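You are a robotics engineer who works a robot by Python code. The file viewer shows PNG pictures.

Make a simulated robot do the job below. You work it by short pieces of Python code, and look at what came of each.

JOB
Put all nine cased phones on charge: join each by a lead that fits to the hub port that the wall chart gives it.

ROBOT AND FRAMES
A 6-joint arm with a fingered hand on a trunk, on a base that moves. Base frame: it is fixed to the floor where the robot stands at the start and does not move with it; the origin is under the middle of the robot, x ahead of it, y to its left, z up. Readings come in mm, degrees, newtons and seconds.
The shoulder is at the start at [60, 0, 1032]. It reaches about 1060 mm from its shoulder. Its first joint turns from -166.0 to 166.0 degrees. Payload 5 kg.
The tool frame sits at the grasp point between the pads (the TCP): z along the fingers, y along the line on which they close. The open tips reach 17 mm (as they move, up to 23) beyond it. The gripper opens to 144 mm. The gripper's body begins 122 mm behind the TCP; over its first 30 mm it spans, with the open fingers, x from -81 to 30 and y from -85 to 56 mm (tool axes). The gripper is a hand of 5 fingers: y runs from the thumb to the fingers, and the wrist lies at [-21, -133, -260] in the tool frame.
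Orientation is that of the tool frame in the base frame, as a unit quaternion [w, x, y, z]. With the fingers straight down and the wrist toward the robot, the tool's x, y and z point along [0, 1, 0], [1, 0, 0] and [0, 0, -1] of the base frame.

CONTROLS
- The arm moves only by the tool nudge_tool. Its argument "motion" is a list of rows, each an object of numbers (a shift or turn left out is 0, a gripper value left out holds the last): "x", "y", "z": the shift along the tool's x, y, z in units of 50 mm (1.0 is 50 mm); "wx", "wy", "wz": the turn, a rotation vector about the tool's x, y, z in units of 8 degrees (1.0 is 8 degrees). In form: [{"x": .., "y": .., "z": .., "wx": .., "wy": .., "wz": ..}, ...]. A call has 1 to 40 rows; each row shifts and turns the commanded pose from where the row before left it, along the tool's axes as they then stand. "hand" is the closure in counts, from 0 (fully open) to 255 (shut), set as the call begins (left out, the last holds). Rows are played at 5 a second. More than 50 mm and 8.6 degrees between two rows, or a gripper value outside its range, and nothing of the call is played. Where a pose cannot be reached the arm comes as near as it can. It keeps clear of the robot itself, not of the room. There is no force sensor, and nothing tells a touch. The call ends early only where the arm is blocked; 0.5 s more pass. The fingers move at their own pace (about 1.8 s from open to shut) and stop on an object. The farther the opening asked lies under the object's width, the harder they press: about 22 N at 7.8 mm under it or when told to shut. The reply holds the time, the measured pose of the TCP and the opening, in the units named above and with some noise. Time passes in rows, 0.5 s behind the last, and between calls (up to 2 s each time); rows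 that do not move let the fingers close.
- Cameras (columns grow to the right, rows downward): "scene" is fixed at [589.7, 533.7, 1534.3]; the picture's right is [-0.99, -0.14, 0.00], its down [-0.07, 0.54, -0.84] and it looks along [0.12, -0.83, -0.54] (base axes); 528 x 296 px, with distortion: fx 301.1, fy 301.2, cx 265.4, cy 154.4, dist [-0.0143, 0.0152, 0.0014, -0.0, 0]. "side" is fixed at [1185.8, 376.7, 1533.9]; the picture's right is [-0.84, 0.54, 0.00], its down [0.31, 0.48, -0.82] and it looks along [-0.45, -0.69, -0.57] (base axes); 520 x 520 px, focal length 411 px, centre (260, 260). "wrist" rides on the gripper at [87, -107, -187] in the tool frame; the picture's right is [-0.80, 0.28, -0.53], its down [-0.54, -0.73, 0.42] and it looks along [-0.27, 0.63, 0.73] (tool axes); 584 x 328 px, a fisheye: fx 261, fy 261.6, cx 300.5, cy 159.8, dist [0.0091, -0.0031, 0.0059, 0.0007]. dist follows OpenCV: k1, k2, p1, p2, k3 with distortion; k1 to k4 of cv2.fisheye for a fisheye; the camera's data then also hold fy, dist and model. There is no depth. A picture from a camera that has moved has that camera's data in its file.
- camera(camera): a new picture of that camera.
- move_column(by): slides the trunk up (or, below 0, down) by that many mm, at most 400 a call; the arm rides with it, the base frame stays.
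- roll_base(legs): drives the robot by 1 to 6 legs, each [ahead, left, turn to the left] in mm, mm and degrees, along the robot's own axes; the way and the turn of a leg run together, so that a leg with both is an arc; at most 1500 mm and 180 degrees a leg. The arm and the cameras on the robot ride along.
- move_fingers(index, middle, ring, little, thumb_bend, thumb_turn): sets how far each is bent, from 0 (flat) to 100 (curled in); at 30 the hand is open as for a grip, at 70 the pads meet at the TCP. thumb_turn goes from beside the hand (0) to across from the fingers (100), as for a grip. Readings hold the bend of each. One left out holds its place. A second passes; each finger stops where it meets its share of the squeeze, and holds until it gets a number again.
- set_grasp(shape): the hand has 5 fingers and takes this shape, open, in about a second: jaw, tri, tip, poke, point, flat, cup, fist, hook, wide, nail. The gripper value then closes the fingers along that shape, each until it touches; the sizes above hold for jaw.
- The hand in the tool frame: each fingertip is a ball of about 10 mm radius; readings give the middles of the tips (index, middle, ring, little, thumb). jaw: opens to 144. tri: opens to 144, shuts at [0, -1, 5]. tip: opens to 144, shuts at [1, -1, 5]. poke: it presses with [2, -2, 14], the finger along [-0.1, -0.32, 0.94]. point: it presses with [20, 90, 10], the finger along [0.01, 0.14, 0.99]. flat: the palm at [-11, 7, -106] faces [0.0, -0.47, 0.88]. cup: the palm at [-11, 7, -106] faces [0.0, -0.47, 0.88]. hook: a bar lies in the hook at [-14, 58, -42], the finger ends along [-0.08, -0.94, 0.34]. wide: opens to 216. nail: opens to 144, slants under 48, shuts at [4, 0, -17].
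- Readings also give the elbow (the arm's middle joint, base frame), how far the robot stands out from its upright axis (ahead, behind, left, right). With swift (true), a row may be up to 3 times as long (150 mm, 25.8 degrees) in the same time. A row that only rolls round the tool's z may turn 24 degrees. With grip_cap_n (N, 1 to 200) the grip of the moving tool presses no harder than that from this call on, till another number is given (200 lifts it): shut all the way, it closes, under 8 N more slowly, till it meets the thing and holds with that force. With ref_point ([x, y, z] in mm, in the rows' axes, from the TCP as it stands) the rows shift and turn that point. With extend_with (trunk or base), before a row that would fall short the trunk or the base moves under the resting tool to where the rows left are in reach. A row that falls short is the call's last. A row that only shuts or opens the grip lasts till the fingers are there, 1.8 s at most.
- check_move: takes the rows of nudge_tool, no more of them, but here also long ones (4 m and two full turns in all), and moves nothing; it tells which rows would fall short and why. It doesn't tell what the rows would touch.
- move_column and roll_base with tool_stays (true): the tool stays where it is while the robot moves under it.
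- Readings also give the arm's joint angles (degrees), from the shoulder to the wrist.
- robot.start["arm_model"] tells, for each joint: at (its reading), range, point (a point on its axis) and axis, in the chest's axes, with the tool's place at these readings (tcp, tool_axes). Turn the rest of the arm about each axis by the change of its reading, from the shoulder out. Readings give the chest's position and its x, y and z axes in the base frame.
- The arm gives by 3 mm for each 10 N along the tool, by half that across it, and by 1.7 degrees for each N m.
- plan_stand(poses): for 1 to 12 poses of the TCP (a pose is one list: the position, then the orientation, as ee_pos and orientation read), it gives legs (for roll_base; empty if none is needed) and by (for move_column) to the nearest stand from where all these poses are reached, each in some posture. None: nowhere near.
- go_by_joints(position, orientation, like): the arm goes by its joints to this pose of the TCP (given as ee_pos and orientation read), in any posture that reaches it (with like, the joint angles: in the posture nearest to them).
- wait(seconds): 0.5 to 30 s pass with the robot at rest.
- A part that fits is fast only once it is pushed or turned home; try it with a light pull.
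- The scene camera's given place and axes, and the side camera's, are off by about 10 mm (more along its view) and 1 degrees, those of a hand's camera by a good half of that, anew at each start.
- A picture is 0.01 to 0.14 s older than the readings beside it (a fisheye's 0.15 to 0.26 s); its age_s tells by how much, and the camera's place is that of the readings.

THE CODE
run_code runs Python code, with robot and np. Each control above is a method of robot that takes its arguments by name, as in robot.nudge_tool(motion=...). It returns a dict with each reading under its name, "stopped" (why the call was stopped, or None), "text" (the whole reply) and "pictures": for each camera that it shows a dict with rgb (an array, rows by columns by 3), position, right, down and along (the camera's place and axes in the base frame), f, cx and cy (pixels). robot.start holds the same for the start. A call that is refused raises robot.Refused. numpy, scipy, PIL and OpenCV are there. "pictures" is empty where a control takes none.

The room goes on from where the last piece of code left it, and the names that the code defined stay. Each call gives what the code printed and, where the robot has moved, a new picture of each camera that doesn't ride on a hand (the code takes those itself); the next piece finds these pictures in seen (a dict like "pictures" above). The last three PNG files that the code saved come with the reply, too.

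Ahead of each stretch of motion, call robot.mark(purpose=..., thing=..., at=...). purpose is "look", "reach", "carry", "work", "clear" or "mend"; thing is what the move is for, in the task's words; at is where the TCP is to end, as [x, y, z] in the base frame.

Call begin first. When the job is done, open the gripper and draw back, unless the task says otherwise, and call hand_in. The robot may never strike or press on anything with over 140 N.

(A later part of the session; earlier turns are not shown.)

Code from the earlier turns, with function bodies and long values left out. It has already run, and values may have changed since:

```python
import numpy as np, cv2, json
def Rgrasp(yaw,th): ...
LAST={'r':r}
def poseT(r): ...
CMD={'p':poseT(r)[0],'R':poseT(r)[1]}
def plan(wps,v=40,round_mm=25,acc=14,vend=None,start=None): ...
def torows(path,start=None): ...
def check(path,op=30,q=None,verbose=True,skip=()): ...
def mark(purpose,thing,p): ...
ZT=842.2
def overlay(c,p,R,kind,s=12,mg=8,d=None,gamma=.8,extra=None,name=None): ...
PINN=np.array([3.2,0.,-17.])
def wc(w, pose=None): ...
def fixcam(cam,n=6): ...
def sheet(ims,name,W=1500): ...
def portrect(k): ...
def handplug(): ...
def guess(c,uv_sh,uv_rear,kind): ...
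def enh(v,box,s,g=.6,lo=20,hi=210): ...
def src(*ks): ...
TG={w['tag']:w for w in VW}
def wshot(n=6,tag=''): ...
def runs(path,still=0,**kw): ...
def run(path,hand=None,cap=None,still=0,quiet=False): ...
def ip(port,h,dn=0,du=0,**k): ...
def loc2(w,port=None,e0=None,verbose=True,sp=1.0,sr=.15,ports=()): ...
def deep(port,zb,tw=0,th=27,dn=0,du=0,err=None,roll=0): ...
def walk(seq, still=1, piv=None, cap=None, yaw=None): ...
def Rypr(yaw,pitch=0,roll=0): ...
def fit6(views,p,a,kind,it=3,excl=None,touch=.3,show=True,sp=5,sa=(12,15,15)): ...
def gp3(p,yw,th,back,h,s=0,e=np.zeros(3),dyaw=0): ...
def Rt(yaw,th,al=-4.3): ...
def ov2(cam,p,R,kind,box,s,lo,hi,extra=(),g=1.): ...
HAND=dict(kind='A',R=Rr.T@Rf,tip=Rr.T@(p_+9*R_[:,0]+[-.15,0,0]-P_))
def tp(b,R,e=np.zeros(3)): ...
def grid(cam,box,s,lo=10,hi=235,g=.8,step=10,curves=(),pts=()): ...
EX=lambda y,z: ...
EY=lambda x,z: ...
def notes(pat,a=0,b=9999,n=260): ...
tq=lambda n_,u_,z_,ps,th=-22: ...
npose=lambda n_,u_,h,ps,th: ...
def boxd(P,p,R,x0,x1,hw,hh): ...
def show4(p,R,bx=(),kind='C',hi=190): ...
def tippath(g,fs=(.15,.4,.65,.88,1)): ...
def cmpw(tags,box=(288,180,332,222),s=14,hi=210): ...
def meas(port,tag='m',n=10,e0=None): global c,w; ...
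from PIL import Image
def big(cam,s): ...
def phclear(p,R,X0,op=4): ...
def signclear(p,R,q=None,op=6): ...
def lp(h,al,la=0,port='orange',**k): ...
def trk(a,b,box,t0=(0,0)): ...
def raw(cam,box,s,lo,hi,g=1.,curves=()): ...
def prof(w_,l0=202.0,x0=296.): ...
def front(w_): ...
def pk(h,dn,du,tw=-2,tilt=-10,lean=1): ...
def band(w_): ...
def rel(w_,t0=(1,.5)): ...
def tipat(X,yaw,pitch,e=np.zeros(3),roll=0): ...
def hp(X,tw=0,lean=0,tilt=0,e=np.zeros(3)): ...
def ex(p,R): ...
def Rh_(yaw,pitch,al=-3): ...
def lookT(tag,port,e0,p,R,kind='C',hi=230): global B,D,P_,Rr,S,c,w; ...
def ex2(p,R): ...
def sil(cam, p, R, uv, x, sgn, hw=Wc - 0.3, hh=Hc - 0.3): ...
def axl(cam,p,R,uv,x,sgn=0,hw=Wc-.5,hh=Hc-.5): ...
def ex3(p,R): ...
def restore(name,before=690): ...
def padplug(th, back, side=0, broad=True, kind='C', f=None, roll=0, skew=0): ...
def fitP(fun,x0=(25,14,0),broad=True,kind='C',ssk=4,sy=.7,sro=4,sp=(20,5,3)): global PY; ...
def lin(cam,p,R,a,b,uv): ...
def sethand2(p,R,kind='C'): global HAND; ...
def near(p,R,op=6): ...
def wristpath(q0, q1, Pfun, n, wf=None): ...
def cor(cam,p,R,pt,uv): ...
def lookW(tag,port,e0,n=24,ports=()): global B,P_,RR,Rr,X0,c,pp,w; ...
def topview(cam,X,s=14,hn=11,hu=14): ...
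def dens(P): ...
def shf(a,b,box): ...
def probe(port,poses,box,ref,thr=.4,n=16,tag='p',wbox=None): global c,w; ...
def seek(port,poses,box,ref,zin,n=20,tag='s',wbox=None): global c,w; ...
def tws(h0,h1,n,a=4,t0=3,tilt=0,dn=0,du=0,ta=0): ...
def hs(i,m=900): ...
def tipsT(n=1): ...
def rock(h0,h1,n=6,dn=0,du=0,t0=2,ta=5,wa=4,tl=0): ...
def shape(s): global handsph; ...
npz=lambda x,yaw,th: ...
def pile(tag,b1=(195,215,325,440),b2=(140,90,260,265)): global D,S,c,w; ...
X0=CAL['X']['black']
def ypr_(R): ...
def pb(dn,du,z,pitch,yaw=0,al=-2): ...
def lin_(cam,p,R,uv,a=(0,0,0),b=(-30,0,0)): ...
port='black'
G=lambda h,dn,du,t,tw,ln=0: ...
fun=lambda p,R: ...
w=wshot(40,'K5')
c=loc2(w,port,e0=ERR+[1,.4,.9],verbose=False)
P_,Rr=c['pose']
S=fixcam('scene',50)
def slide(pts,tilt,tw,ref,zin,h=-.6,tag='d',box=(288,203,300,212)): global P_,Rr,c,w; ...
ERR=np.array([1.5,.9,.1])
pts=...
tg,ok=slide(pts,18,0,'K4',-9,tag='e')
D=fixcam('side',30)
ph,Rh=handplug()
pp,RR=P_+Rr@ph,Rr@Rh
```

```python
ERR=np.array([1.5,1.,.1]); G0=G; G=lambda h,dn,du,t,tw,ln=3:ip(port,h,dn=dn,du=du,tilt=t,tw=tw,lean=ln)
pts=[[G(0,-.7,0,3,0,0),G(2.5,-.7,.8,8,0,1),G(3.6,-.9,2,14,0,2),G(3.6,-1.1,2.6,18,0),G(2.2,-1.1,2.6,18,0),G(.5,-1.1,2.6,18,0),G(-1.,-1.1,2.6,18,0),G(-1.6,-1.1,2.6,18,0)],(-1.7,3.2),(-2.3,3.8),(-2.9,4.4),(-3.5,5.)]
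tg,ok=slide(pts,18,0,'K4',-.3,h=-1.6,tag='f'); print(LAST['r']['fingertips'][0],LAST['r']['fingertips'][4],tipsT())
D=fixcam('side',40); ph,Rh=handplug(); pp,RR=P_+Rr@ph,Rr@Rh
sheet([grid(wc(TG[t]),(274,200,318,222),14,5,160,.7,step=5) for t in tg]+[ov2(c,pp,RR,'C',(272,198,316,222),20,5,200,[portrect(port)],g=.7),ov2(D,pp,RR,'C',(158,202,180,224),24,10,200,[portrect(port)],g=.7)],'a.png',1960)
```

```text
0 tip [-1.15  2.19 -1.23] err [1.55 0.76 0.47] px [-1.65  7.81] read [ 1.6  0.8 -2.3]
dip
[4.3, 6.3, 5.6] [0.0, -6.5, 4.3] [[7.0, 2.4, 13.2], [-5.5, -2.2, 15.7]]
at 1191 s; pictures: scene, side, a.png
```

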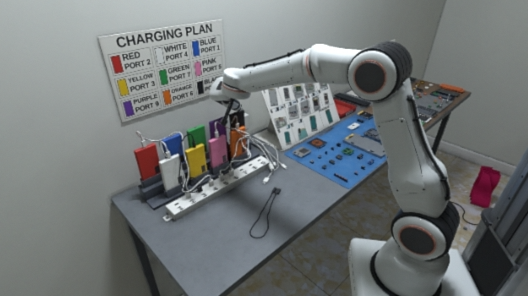

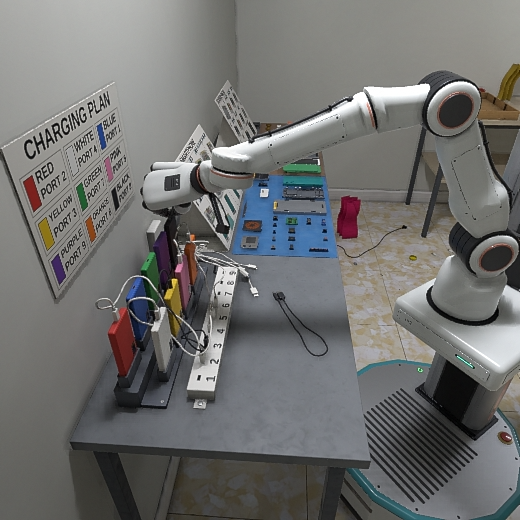

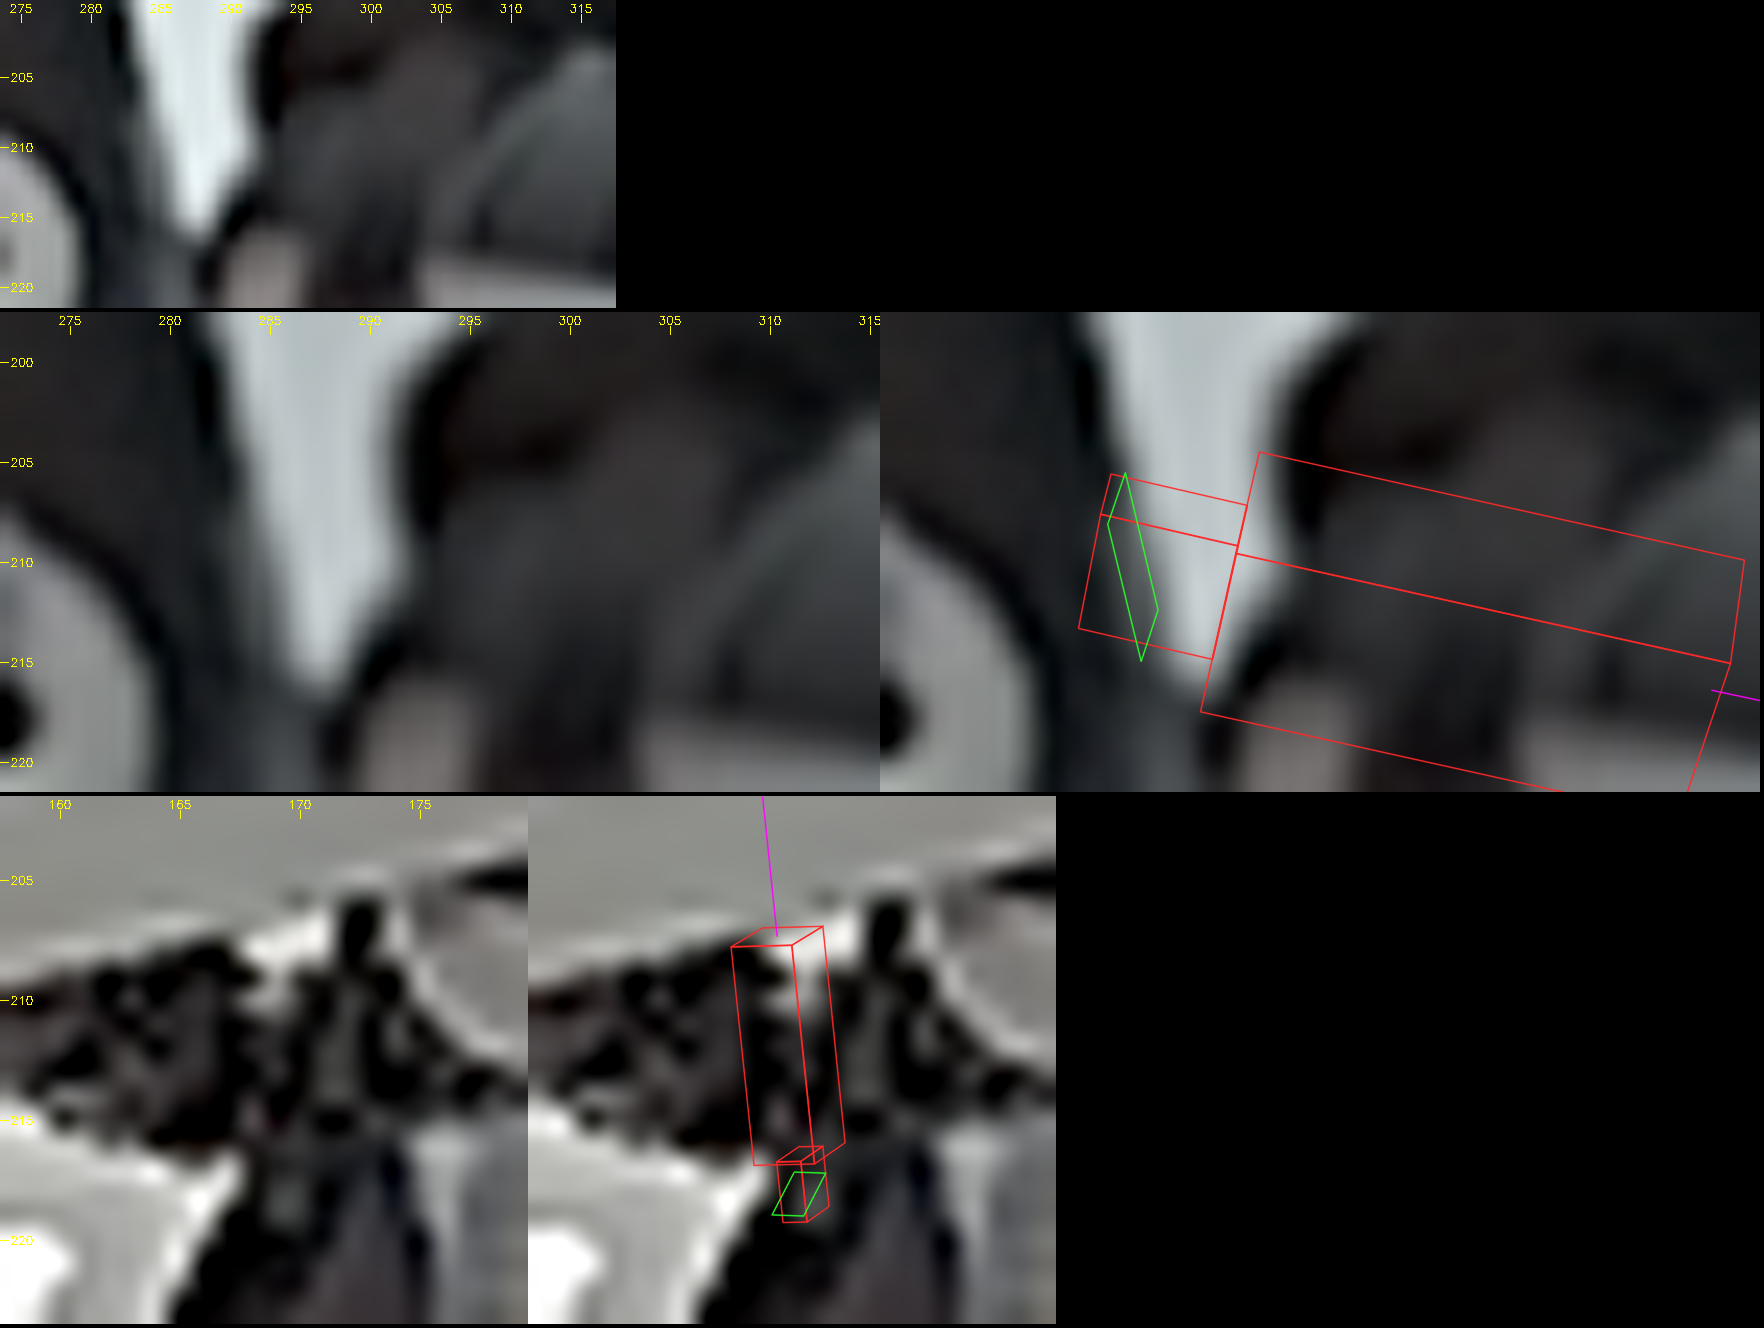

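```python
wp=[tp(X0+[-6,8,50],Rh_(-78,45,-3)),tp([880,190,1110],Rt(112,-35,-3))]; path=plan(wp,v=36,acc=12,vend=12,round_mm=20); check(path,26)
mark('mend','white leads lying at the hub\'s end',wp[-1][0]); run(path,hand=210,cap=5,still=2,quiet=True)
w=wshot(24,'L0'); c=loc2(w,None,verbose=False); cL=c; D=fixcam('side',30); S=fixcam('scene',30)
Image.fromarray(cv2.resize(np.clip(255*(w['avg'][60:,:400]/255.)**.7,0,255).astype(np.uint8),None,fx=4.6,fy=4.6,interpolation=cv2.INTER_CUBIC)).save('b.png')
sheet([grid(D,(170,215,290,310),8,step=10),grid(S,(230,115,300,195),11,step=10)],'a.png',1960)
```

```text
rows 7 ikerr 0.0 qend [ 29.   1. 102. -41.  37. -16.] qmin [ 29.   1.  86. -75.  37. -16.] qmax [ 31.  22. 102. -41.  40.  16.] dq [ 1.  5.  5.  9.  2. 12.]
  clear {'wall': (35.9, 21, 0), 'front': (52.2, 11, 0), 'back': (17.9, 11, 0), 'sock': (60.4, 0, 0)}
at 1193 s; pictures: scene, side, b.png, a.png
```

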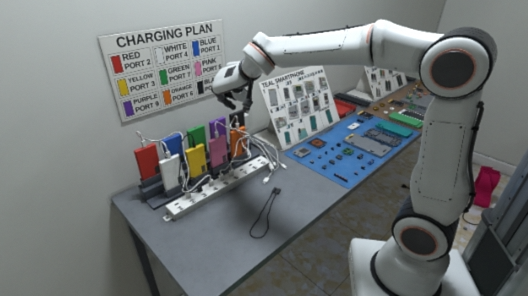

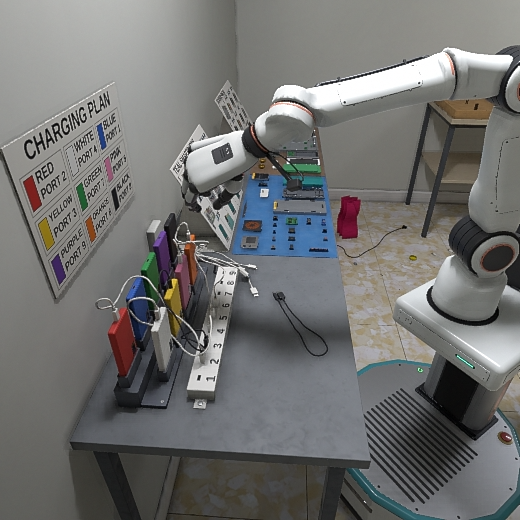

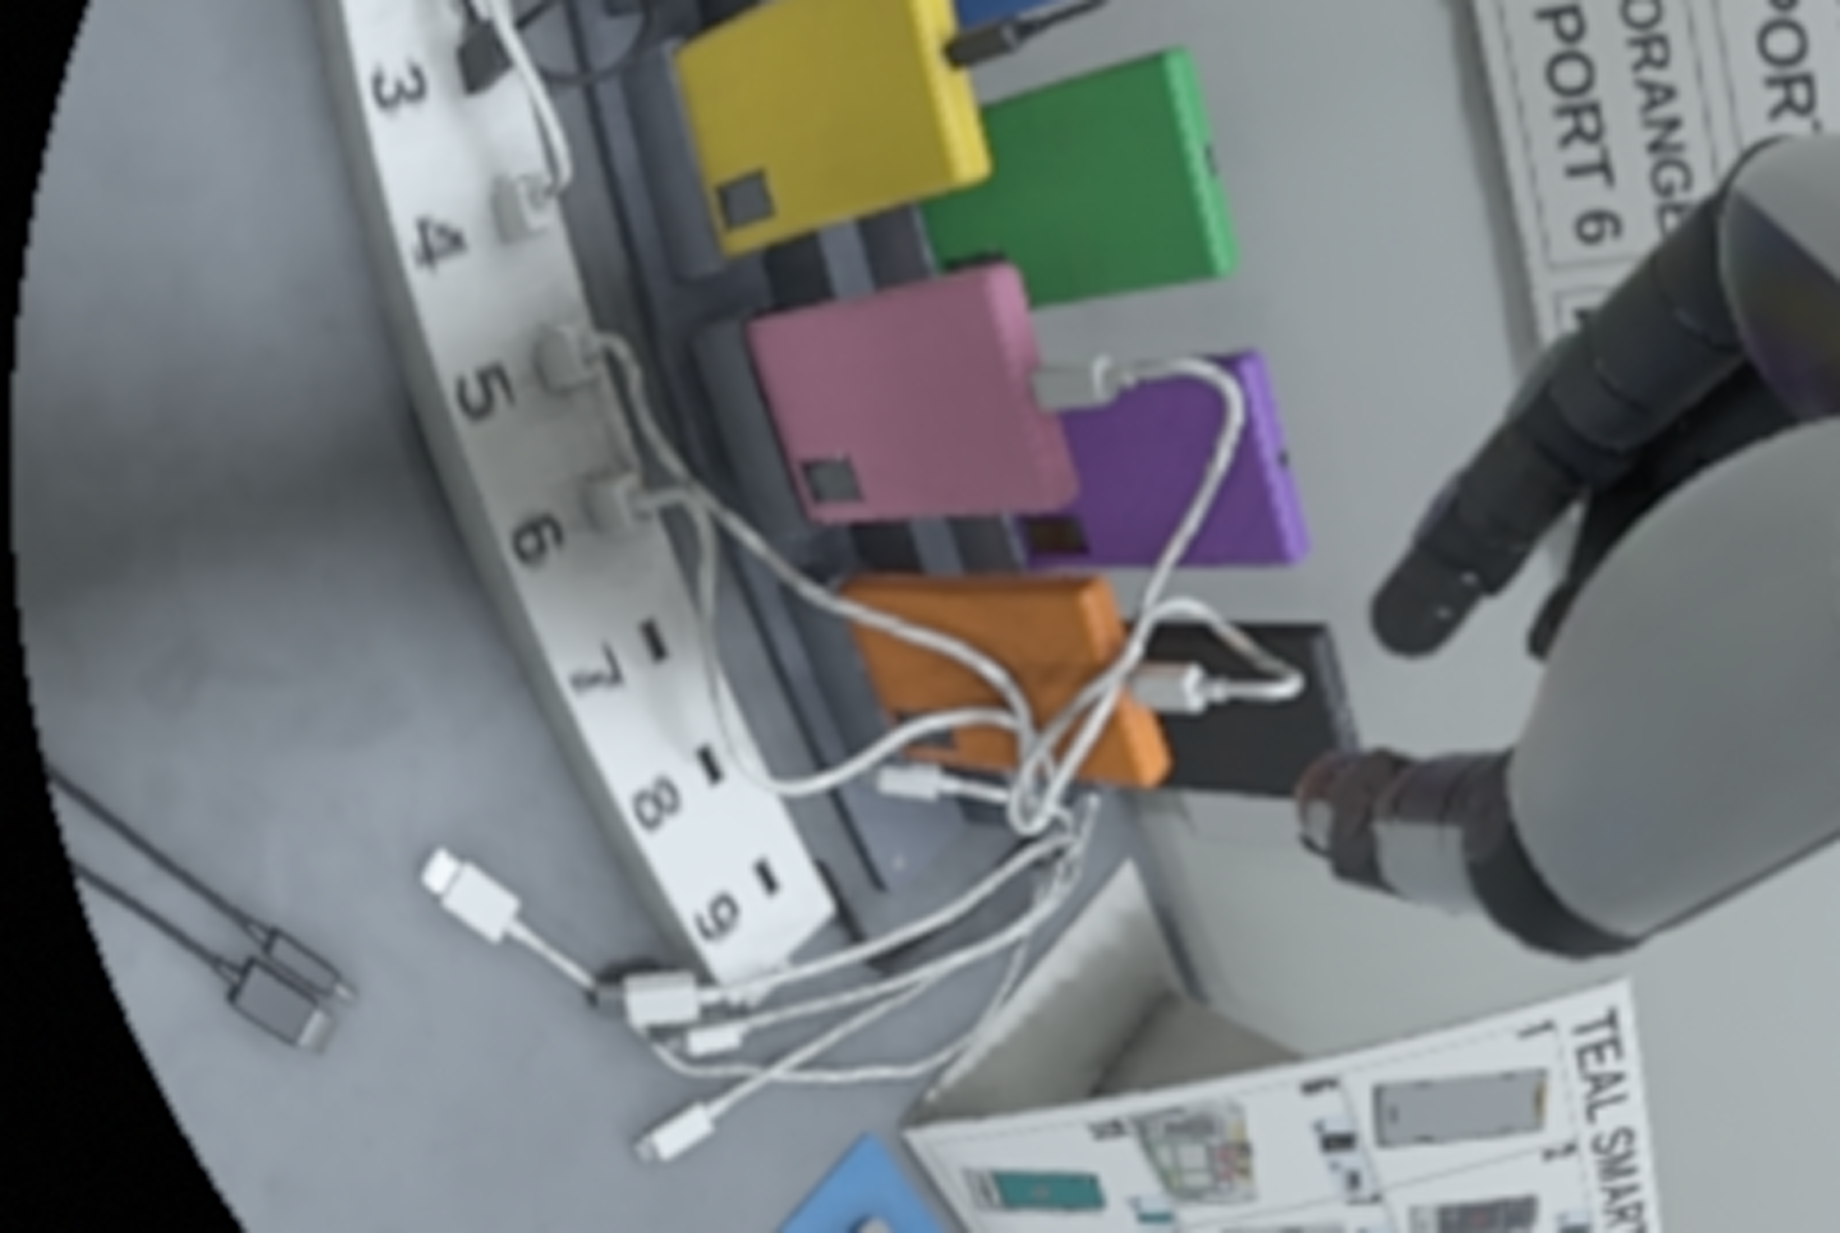

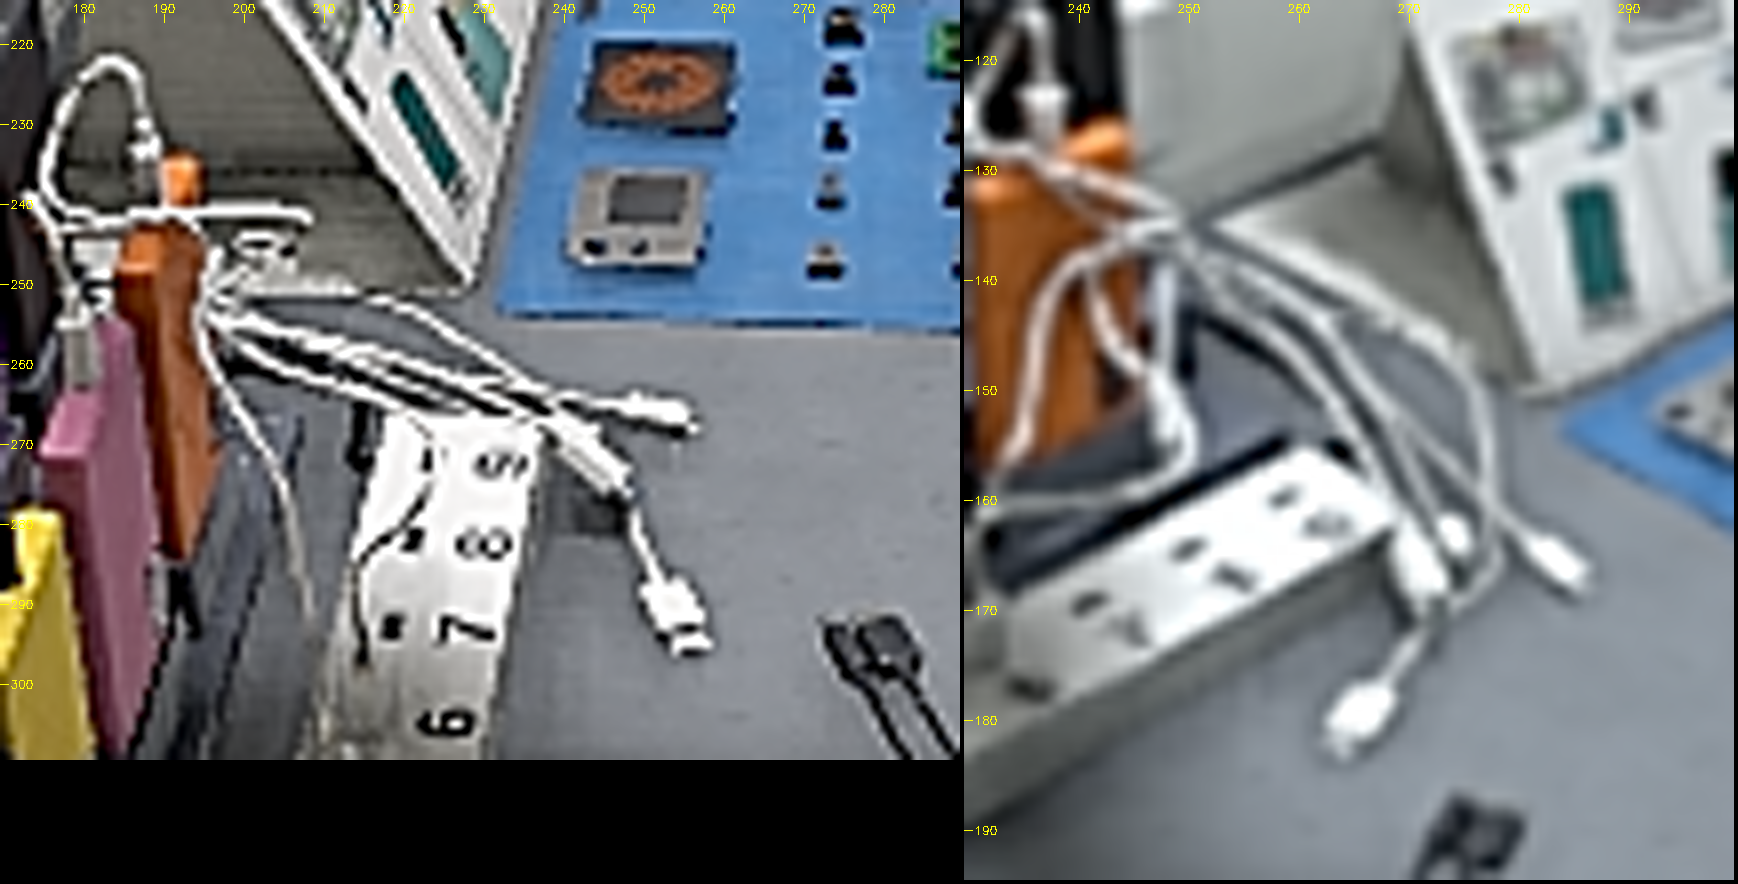

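```python
pA,yA=guess(cL,(98.6,251.2),(109.6,260.8),'A'); pA,aA=fit6([cL],pA,[yA,0,0],'A',show=False,sa=(8,3,3)); o1=overlay(cL,pA,Rypr(*aA),'A',s=12,mg=5)
yw=aA[0]; R=Rgrasp(yw,-5); g=gp3(pA,yw,-5,13,7.6); hv=(g[0]-R[:,0]*16-R[:,2]*34,R)
path=plan([(np.array([790,160,1010.]),Rgrasp(yw-4,-18)),hv],v=40,acc=12,vend=6,round_mm=40); e_,wo,qs=check(path,28); t=robot.check_move(motion=torows(path))['text']; print(t[:120])
assert 'every row' in t and np.abs(np.diff(qs,axis=0)).max()<30
mark('reach','hub plug of a free white lead (for the blue phone)',g[0]); shape('nail'); run(path,hand=208,cap=5,still=1,quiet=True)
w=wshot(12,'XA0'); c=wc(w); e=c['pose'][0]-CMD['p']; print(e.round(1),LAST['r']['gripper_width'])
pA2,aA2=fit6([c],pA,aA,'A',show=False,sa=(4,2,2),sp=3)
if np.linalg.norm(pA2-pA)>6: pA2,aA2=pA,aA
o2=overlay(c,pA2,Rypr(*aA2),'A',s=10,mg=6); e=np.array([e[0],e[1],0]); g=gp3(pA2,aA2[0],-5,13,7.6,0,e)
path=plan([(g[0]+[0,0,14],g[1]),g],v=16,acc=8,vend=3,round_mm=6); check(path,26); run(path,still=1,quiet=True); w1=wshot(6,'XA1')
run([],hand=255,cap=6,still=4,quiet=True); w=wshot(10,'XA2'); c=wc(w); print(LAST['r']['gripper_width'],LAST['r']['fingertips'][0],LAST['r']['fingertips'][4])
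sheet([o1,o2,overlay(wc(w1),pA2,Rypr(*aA2),'A',s=8,mg=10,gamma=.6),overlay(c,pA2,Rypr(*aA2),'A',s=8,mg=10,gamma=.6)],'a.png',1900)
```

```text
fit6 [774.1 171.2 846.1] h 3.9 ypr [112.4  -0.1   0.7] rms 4.4 low -0.1
rows 10 ikerr 0.0 qend [ 50.   9. 123.  45.  25. -87.] qmin [ 29.  -4. 103. -39.  24. -87.] qmax [ 50.   9. 123.  45.  37. -17.] dq [ 3.  4.  5. 16.  3. 16.]
  clear {'table': (10.1, 11, 9), 'hub': (5.7, 1, 9), 'front': (67.3, 66, 9)}
every row is in reach
fingertips at the last pose, as now bent (base frame): [[732.0, -370.0, 861.0], [704.0, -370.0, 93
[ 0.5 -3.5 -0.7] 24.6
fit6 [772.9 172.1 846.9] h 4.7 ypr [112.    0.3  -7.2] rms 6.2 low -0.1
rows 5 ikerr 0.0 qend [ 48.  12. 126.  58.  20. -97.] qmin [ 48.  10. 123.  46.  20. -97.] qmax [ 50.  12. 126.  58.  24. -88.] dq [1. 1. 1. 4. 2. 3.]
  clear {'table': (-4.9, 0, 4), 'hub': (-8.6, 4, 4), 'front': (68.8, 66, 0), 'plate': (59.1, 21, 4)}
10.6 [4.1, 11.5, -17.3] [3.5, -18.6, -17.9]
at 1201 s; pictures: scene, side, a.png
```

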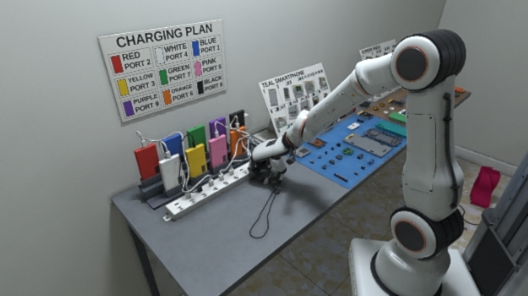

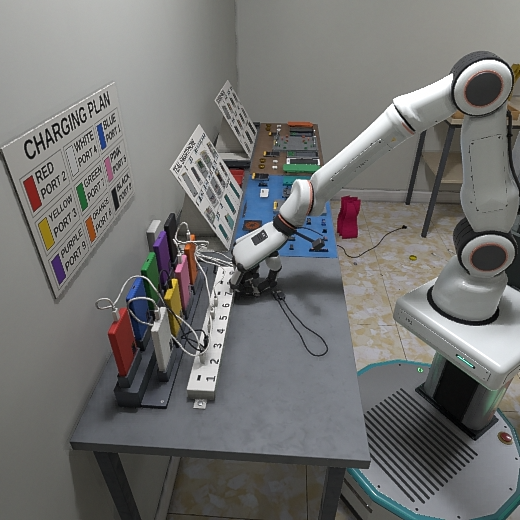

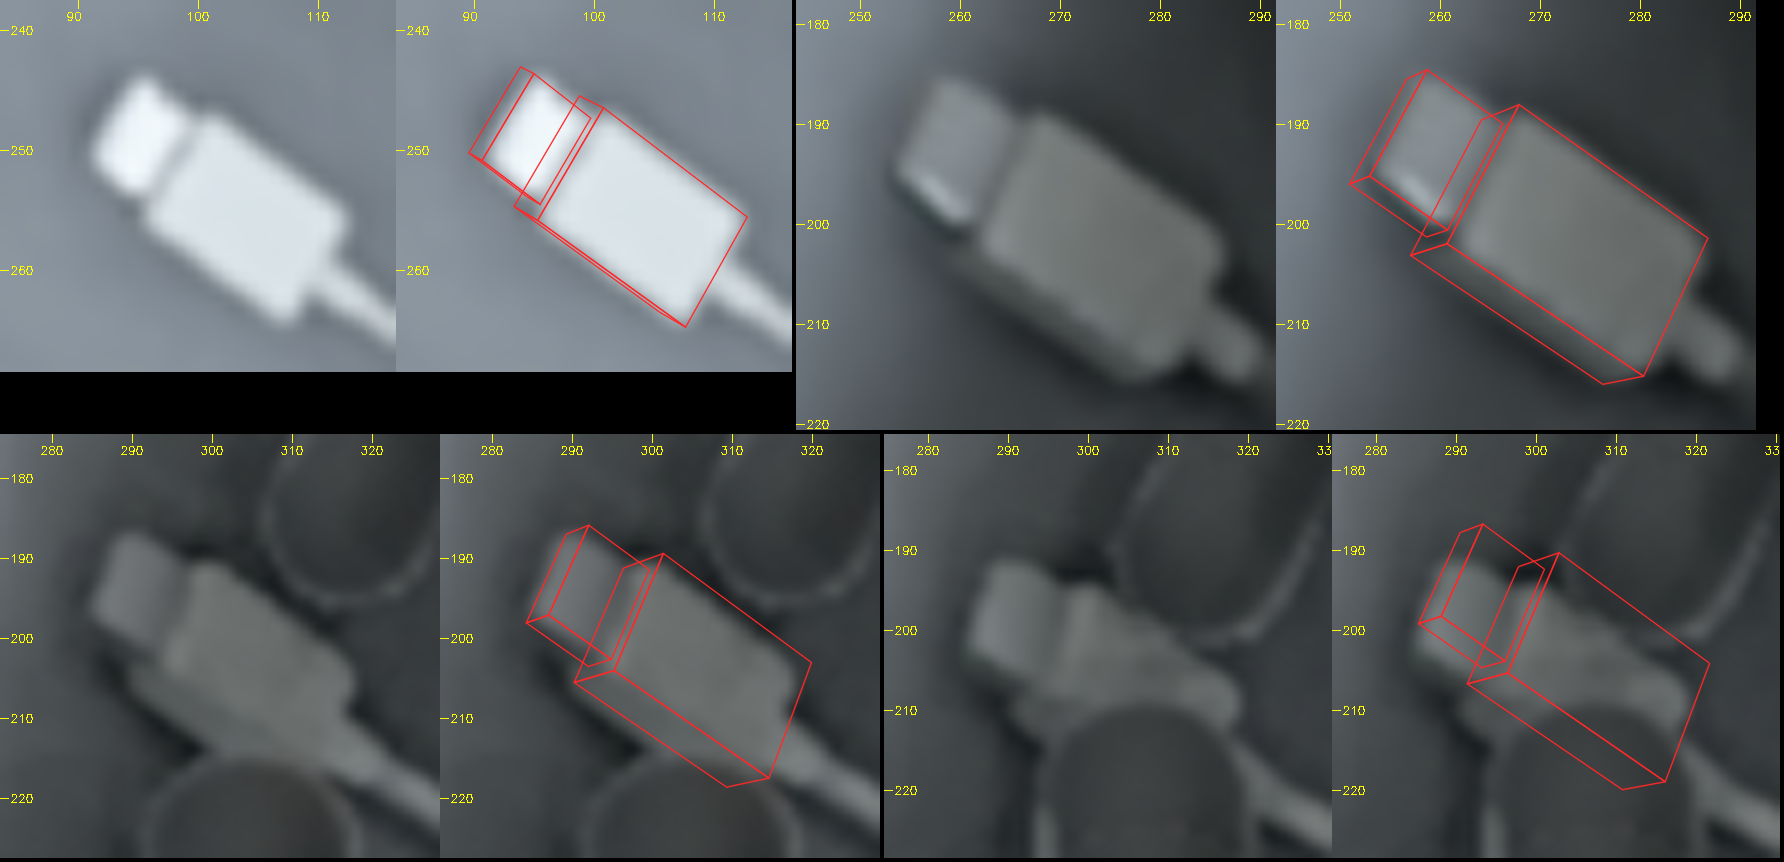

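```python
import inspect
pile('x0')
sheet([grid(D,(150,150,420,470),3,step=20),grid(S,(100,60,380,296),4,step=20)],'b.png',1960)
Image.fromarray(enh(c,(0,0,584,328),3,g=.7)).save('c.png')
print(CMD['p'].round(1),LAST['r']['fingertips'])
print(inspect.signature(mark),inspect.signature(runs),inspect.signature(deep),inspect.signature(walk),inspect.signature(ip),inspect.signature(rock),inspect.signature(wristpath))
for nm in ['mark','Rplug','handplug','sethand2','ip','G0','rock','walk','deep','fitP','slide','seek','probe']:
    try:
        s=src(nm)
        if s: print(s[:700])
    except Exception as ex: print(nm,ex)
```

```text
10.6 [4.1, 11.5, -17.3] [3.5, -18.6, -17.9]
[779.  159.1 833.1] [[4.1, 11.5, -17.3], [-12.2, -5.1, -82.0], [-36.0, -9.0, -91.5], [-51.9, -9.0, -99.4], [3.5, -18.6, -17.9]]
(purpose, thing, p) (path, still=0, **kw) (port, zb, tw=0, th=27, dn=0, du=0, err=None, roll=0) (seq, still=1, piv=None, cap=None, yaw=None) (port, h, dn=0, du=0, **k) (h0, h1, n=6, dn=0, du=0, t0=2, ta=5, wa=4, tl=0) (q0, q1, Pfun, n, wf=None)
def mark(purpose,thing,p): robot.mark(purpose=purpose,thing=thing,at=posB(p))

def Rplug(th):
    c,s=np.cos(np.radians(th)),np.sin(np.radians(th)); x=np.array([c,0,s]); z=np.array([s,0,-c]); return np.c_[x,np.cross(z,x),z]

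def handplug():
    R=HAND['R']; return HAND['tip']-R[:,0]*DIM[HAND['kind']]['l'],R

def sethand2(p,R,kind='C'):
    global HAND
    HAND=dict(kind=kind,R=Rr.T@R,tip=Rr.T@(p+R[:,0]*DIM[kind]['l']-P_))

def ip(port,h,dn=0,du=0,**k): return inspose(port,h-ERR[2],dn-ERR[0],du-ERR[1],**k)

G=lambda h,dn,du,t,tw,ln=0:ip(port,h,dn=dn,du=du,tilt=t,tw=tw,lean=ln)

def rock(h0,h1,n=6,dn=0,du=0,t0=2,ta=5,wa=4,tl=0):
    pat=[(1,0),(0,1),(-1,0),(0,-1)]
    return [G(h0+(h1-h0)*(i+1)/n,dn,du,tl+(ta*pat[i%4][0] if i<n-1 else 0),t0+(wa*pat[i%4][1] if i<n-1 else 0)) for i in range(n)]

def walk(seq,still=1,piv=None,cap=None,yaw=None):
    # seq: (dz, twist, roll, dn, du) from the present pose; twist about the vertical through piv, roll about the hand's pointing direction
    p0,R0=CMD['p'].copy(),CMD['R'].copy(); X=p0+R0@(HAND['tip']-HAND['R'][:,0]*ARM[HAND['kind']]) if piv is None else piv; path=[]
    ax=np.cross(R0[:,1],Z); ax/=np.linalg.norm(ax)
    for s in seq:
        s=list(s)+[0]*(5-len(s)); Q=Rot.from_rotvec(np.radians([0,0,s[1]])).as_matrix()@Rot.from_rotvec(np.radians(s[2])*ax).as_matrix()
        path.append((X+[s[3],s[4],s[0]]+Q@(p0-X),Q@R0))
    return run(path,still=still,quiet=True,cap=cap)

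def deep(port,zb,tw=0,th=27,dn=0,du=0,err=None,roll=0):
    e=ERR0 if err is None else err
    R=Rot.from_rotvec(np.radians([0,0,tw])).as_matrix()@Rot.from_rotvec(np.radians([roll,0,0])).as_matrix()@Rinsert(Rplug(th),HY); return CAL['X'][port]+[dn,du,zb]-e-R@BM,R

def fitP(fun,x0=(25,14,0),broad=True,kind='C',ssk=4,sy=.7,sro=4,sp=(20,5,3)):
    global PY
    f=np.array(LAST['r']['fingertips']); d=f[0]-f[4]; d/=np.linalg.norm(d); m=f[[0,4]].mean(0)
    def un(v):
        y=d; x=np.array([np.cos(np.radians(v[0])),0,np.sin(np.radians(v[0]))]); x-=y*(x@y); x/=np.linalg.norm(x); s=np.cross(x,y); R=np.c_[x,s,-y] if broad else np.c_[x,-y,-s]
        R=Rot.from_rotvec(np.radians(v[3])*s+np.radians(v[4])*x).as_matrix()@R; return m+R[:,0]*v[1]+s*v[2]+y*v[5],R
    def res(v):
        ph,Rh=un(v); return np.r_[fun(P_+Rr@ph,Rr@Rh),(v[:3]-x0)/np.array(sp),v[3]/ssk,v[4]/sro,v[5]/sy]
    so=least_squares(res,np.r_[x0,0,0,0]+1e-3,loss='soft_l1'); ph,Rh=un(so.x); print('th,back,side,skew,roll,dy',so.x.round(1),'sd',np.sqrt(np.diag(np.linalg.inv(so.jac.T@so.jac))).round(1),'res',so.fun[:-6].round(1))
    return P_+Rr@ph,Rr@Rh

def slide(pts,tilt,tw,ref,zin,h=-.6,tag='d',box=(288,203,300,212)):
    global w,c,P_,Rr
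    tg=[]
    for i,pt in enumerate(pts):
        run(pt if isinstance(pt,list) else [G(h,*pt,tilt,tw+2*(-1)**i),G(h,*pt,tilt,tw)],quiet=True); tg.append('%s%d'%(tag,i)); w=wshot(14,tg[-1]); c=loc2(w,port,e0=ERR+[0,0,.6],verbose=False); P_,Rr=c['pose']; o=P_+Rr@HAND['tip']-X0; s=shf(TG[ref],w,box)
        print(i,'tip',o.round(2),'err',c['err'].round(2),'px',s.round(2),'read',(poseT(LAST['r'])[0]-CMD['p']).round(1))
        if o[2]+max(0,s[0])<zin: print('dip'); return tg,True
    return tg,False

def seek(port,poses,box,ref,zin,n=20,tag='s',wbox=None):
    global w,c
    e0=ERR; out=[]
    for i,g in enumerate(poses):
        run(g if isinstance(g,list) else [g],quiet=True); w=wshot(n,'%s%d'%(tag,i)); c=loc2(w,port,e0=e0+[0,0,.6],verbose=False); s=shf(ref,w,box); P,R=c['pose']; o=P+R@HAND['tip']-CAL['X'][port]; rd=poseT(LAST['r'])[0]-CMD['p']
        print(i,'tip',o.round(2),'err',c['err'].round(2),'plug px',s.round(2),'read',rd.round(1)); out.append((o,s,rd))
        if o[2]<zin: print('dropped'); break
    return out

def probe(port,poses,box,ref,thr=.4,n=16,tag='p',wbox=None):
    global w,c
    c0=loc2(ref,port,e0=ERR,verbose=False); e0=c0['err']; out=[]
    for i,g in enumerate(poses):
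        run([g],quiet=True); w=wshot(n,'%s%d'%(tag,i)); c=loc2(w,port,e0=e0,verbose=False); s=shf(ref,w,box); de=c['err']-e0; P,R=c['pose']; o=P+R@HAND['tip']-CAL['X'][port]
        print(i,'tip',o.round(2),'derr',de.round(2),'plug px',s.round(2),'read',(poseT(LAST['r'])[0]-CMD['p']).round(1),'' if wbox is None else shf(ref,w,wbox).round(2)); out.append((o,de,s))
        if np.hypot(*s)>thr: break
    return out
at 1201 s; pictures: a.png, b.png, c.png
```

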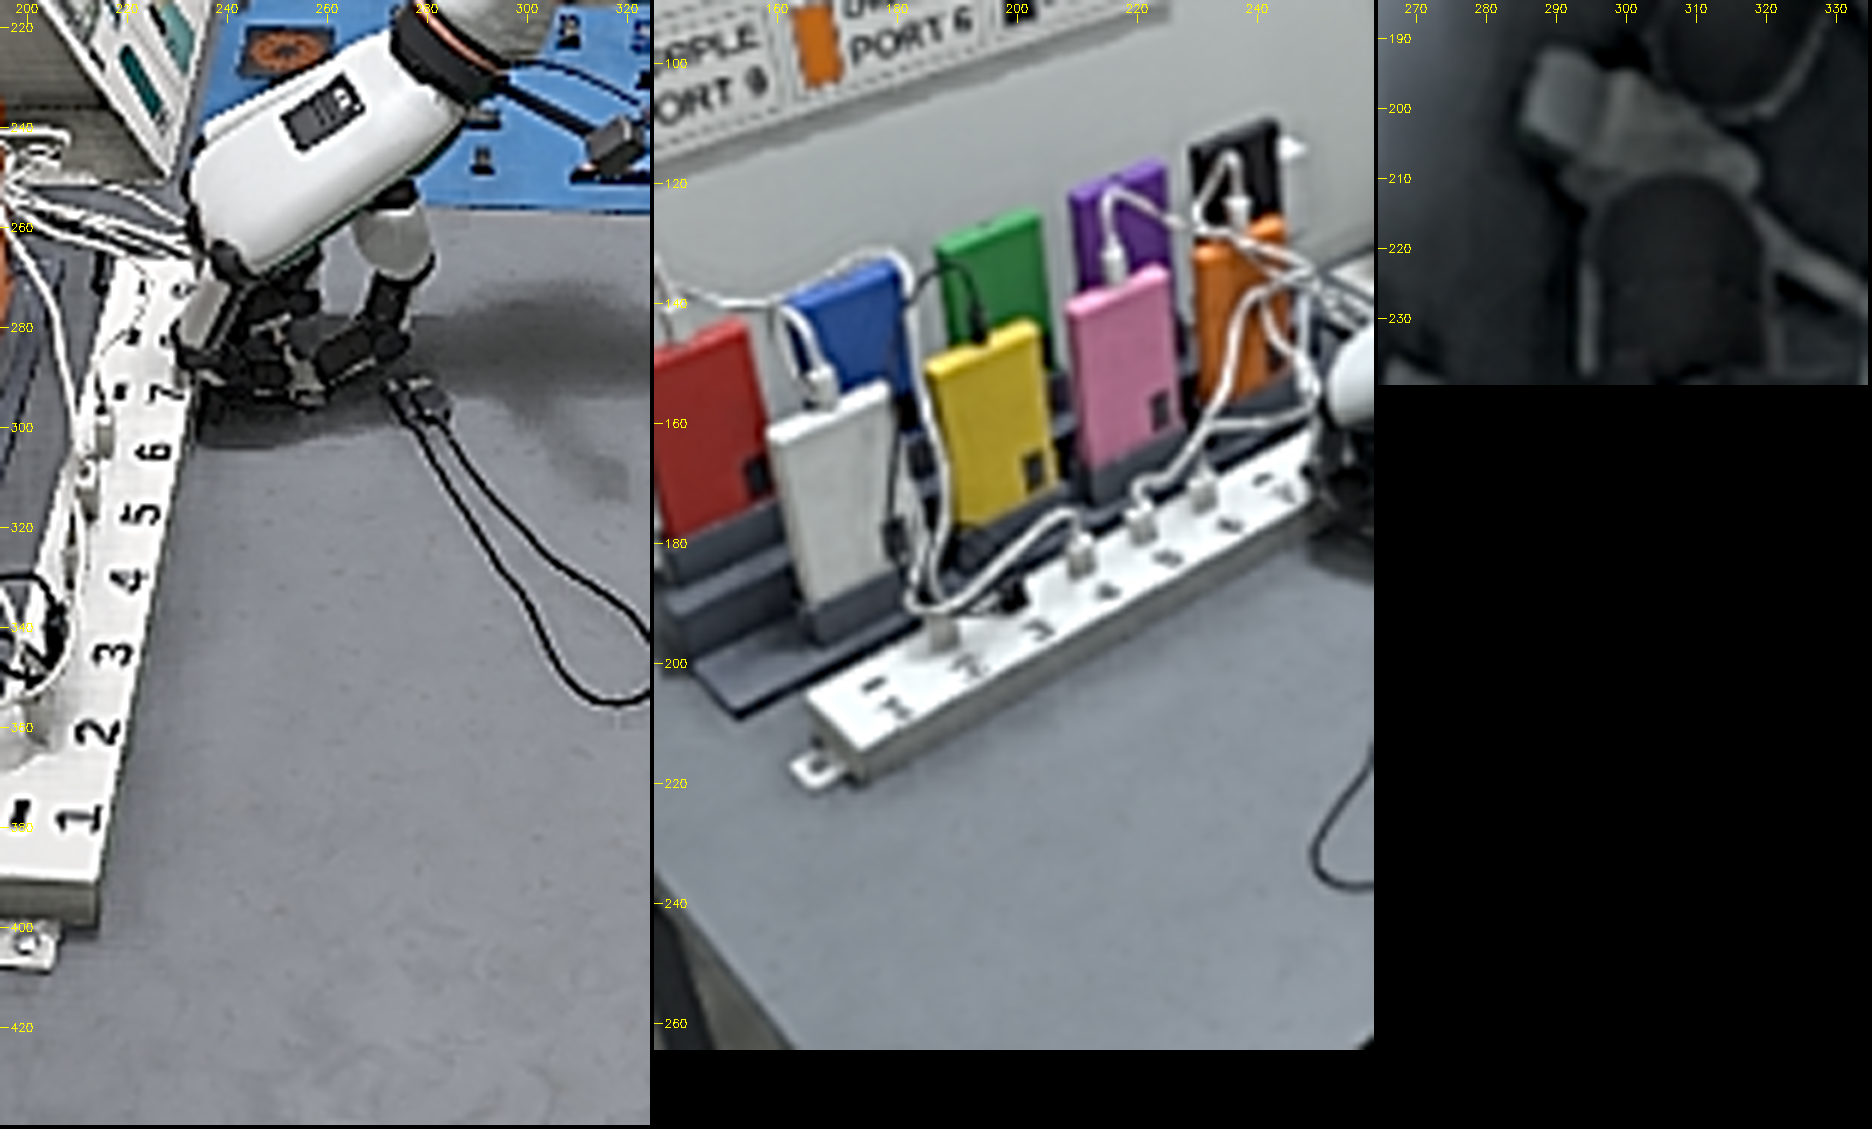

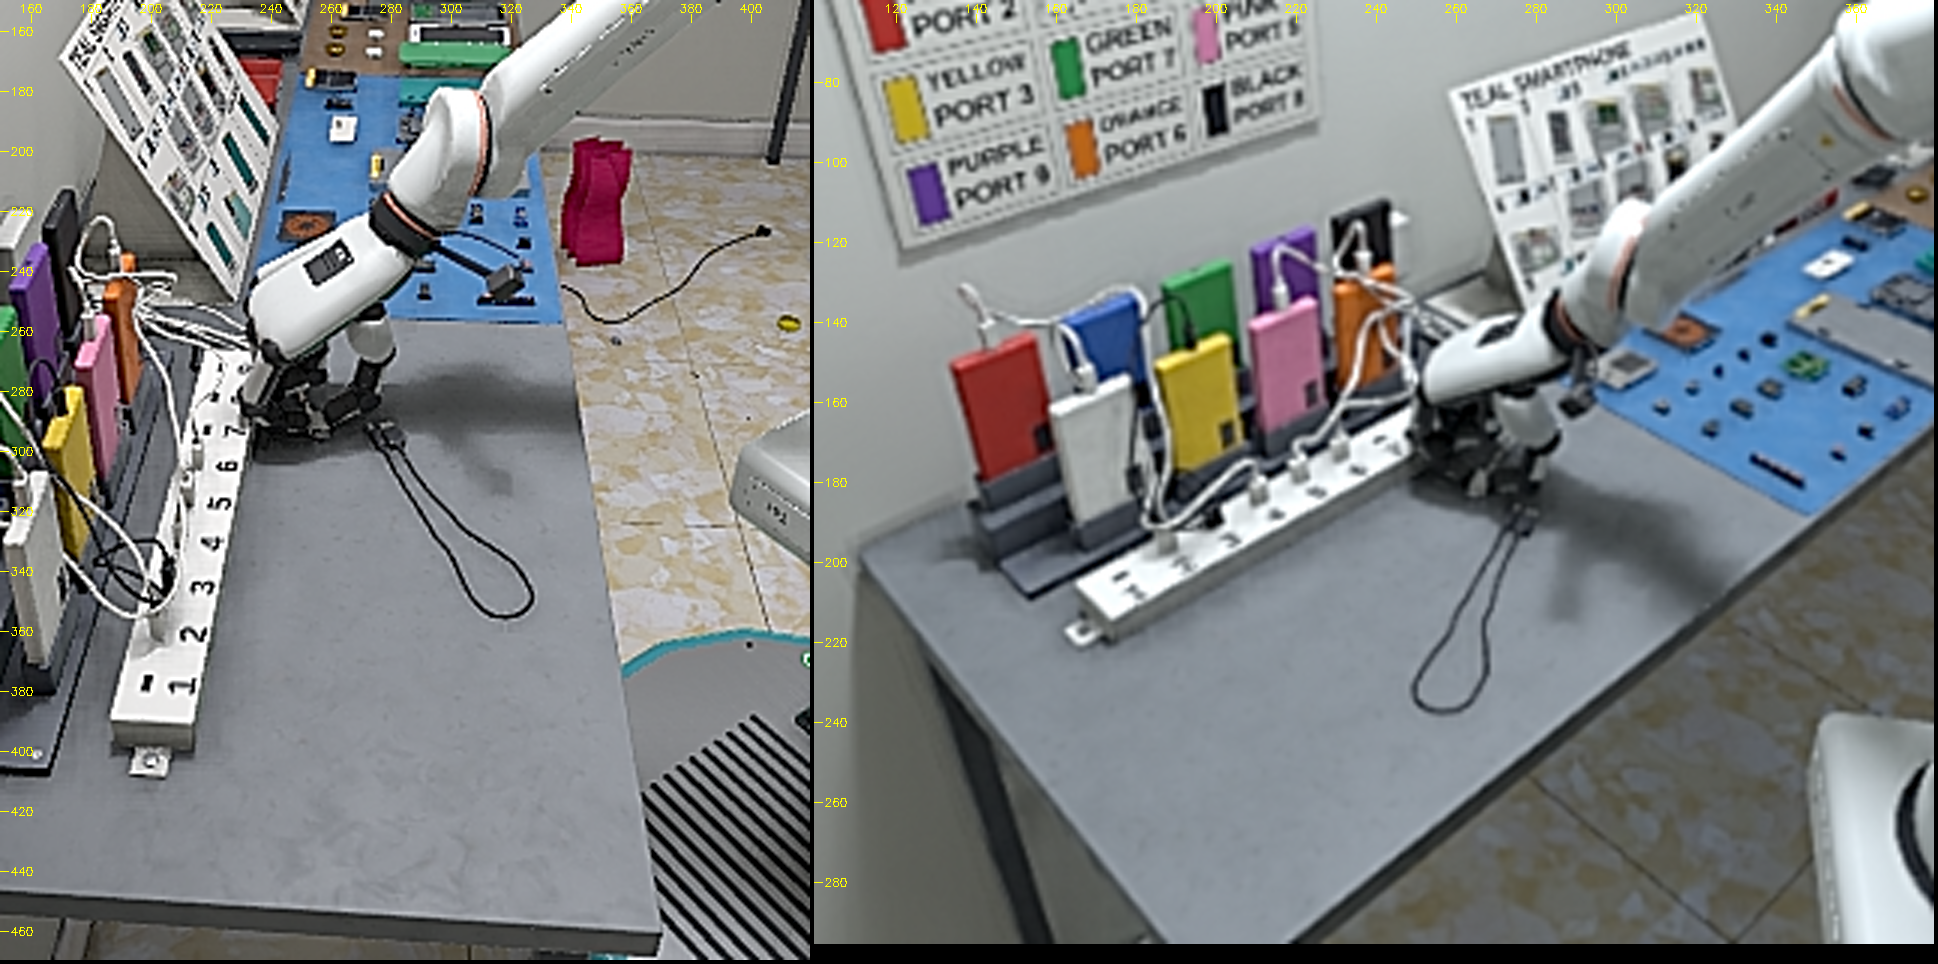

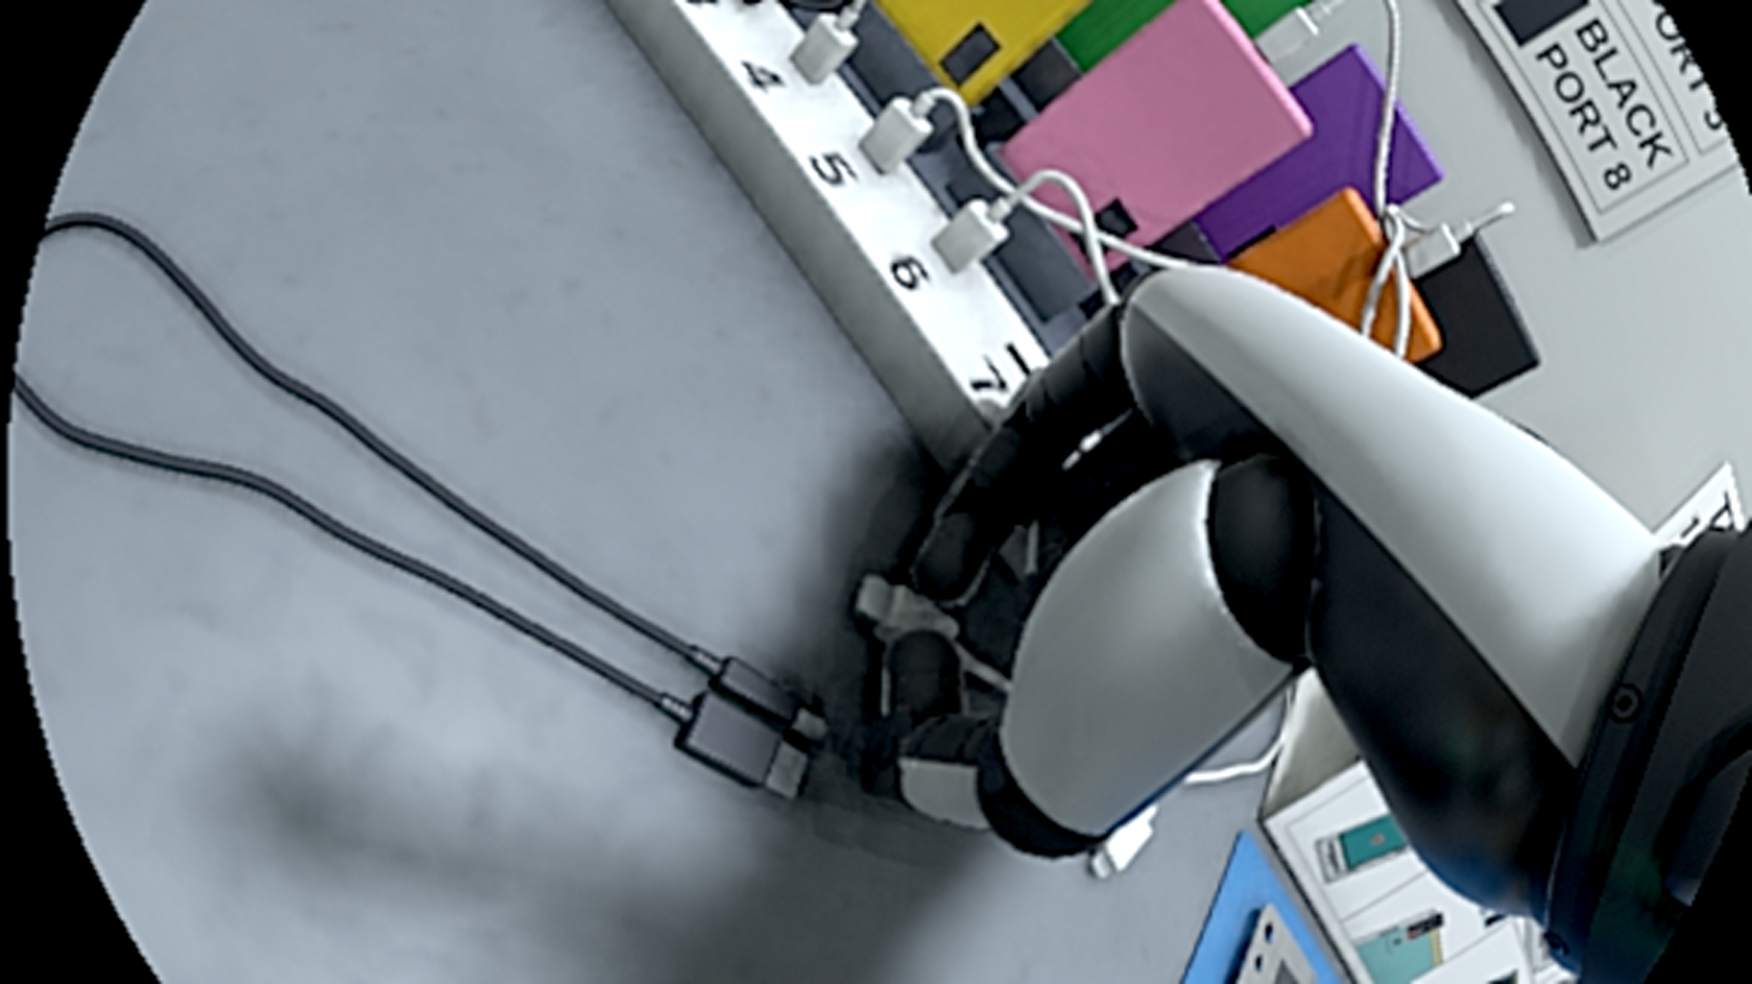

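```python
n0=CMD['p']+CMD['R']@PINN; print(n0.round(1))
wps=[npz(n0+[0,0,16],112,-5),npz([765,215,ZT+42],108,0),npz([750,330,ZT+50],100,0)]
path=plan(wps,v=26,acc=8,round_mm=12); e,wo,qs=check(path)
mark('carry','white lead for the blue phone',path[-1][0]); r=run(path,cap=8,quiet=True)
pile('x1'); sheet([grid(D,(150,200,330,420),5,step=20),grid(S,(180,100,310,230),7,step=20)],'b.png',1960)
```

```text
[777.2 163.5 849.8]
rows 10 ikerr 0.0 qend [ 23.   3. 129. -16.  13.  13.] qmin [ 23.   3. 126. -16.  12. -94.] qmax [ 48.  11. 129.  55.  21.  13.] dq [ 4.  2.  1. 17.  3. 21.]
  clear {'table': (2.5, 0, 0), 'hub': (-5.0, 2, 0), 'plate': (62.1, 21, 0)}
7.6 [4.3, 13.1, -16.3] [2.9, -18.0, -17.3]
at 1203 s; pictures: scene, side, a.png, b.png
```

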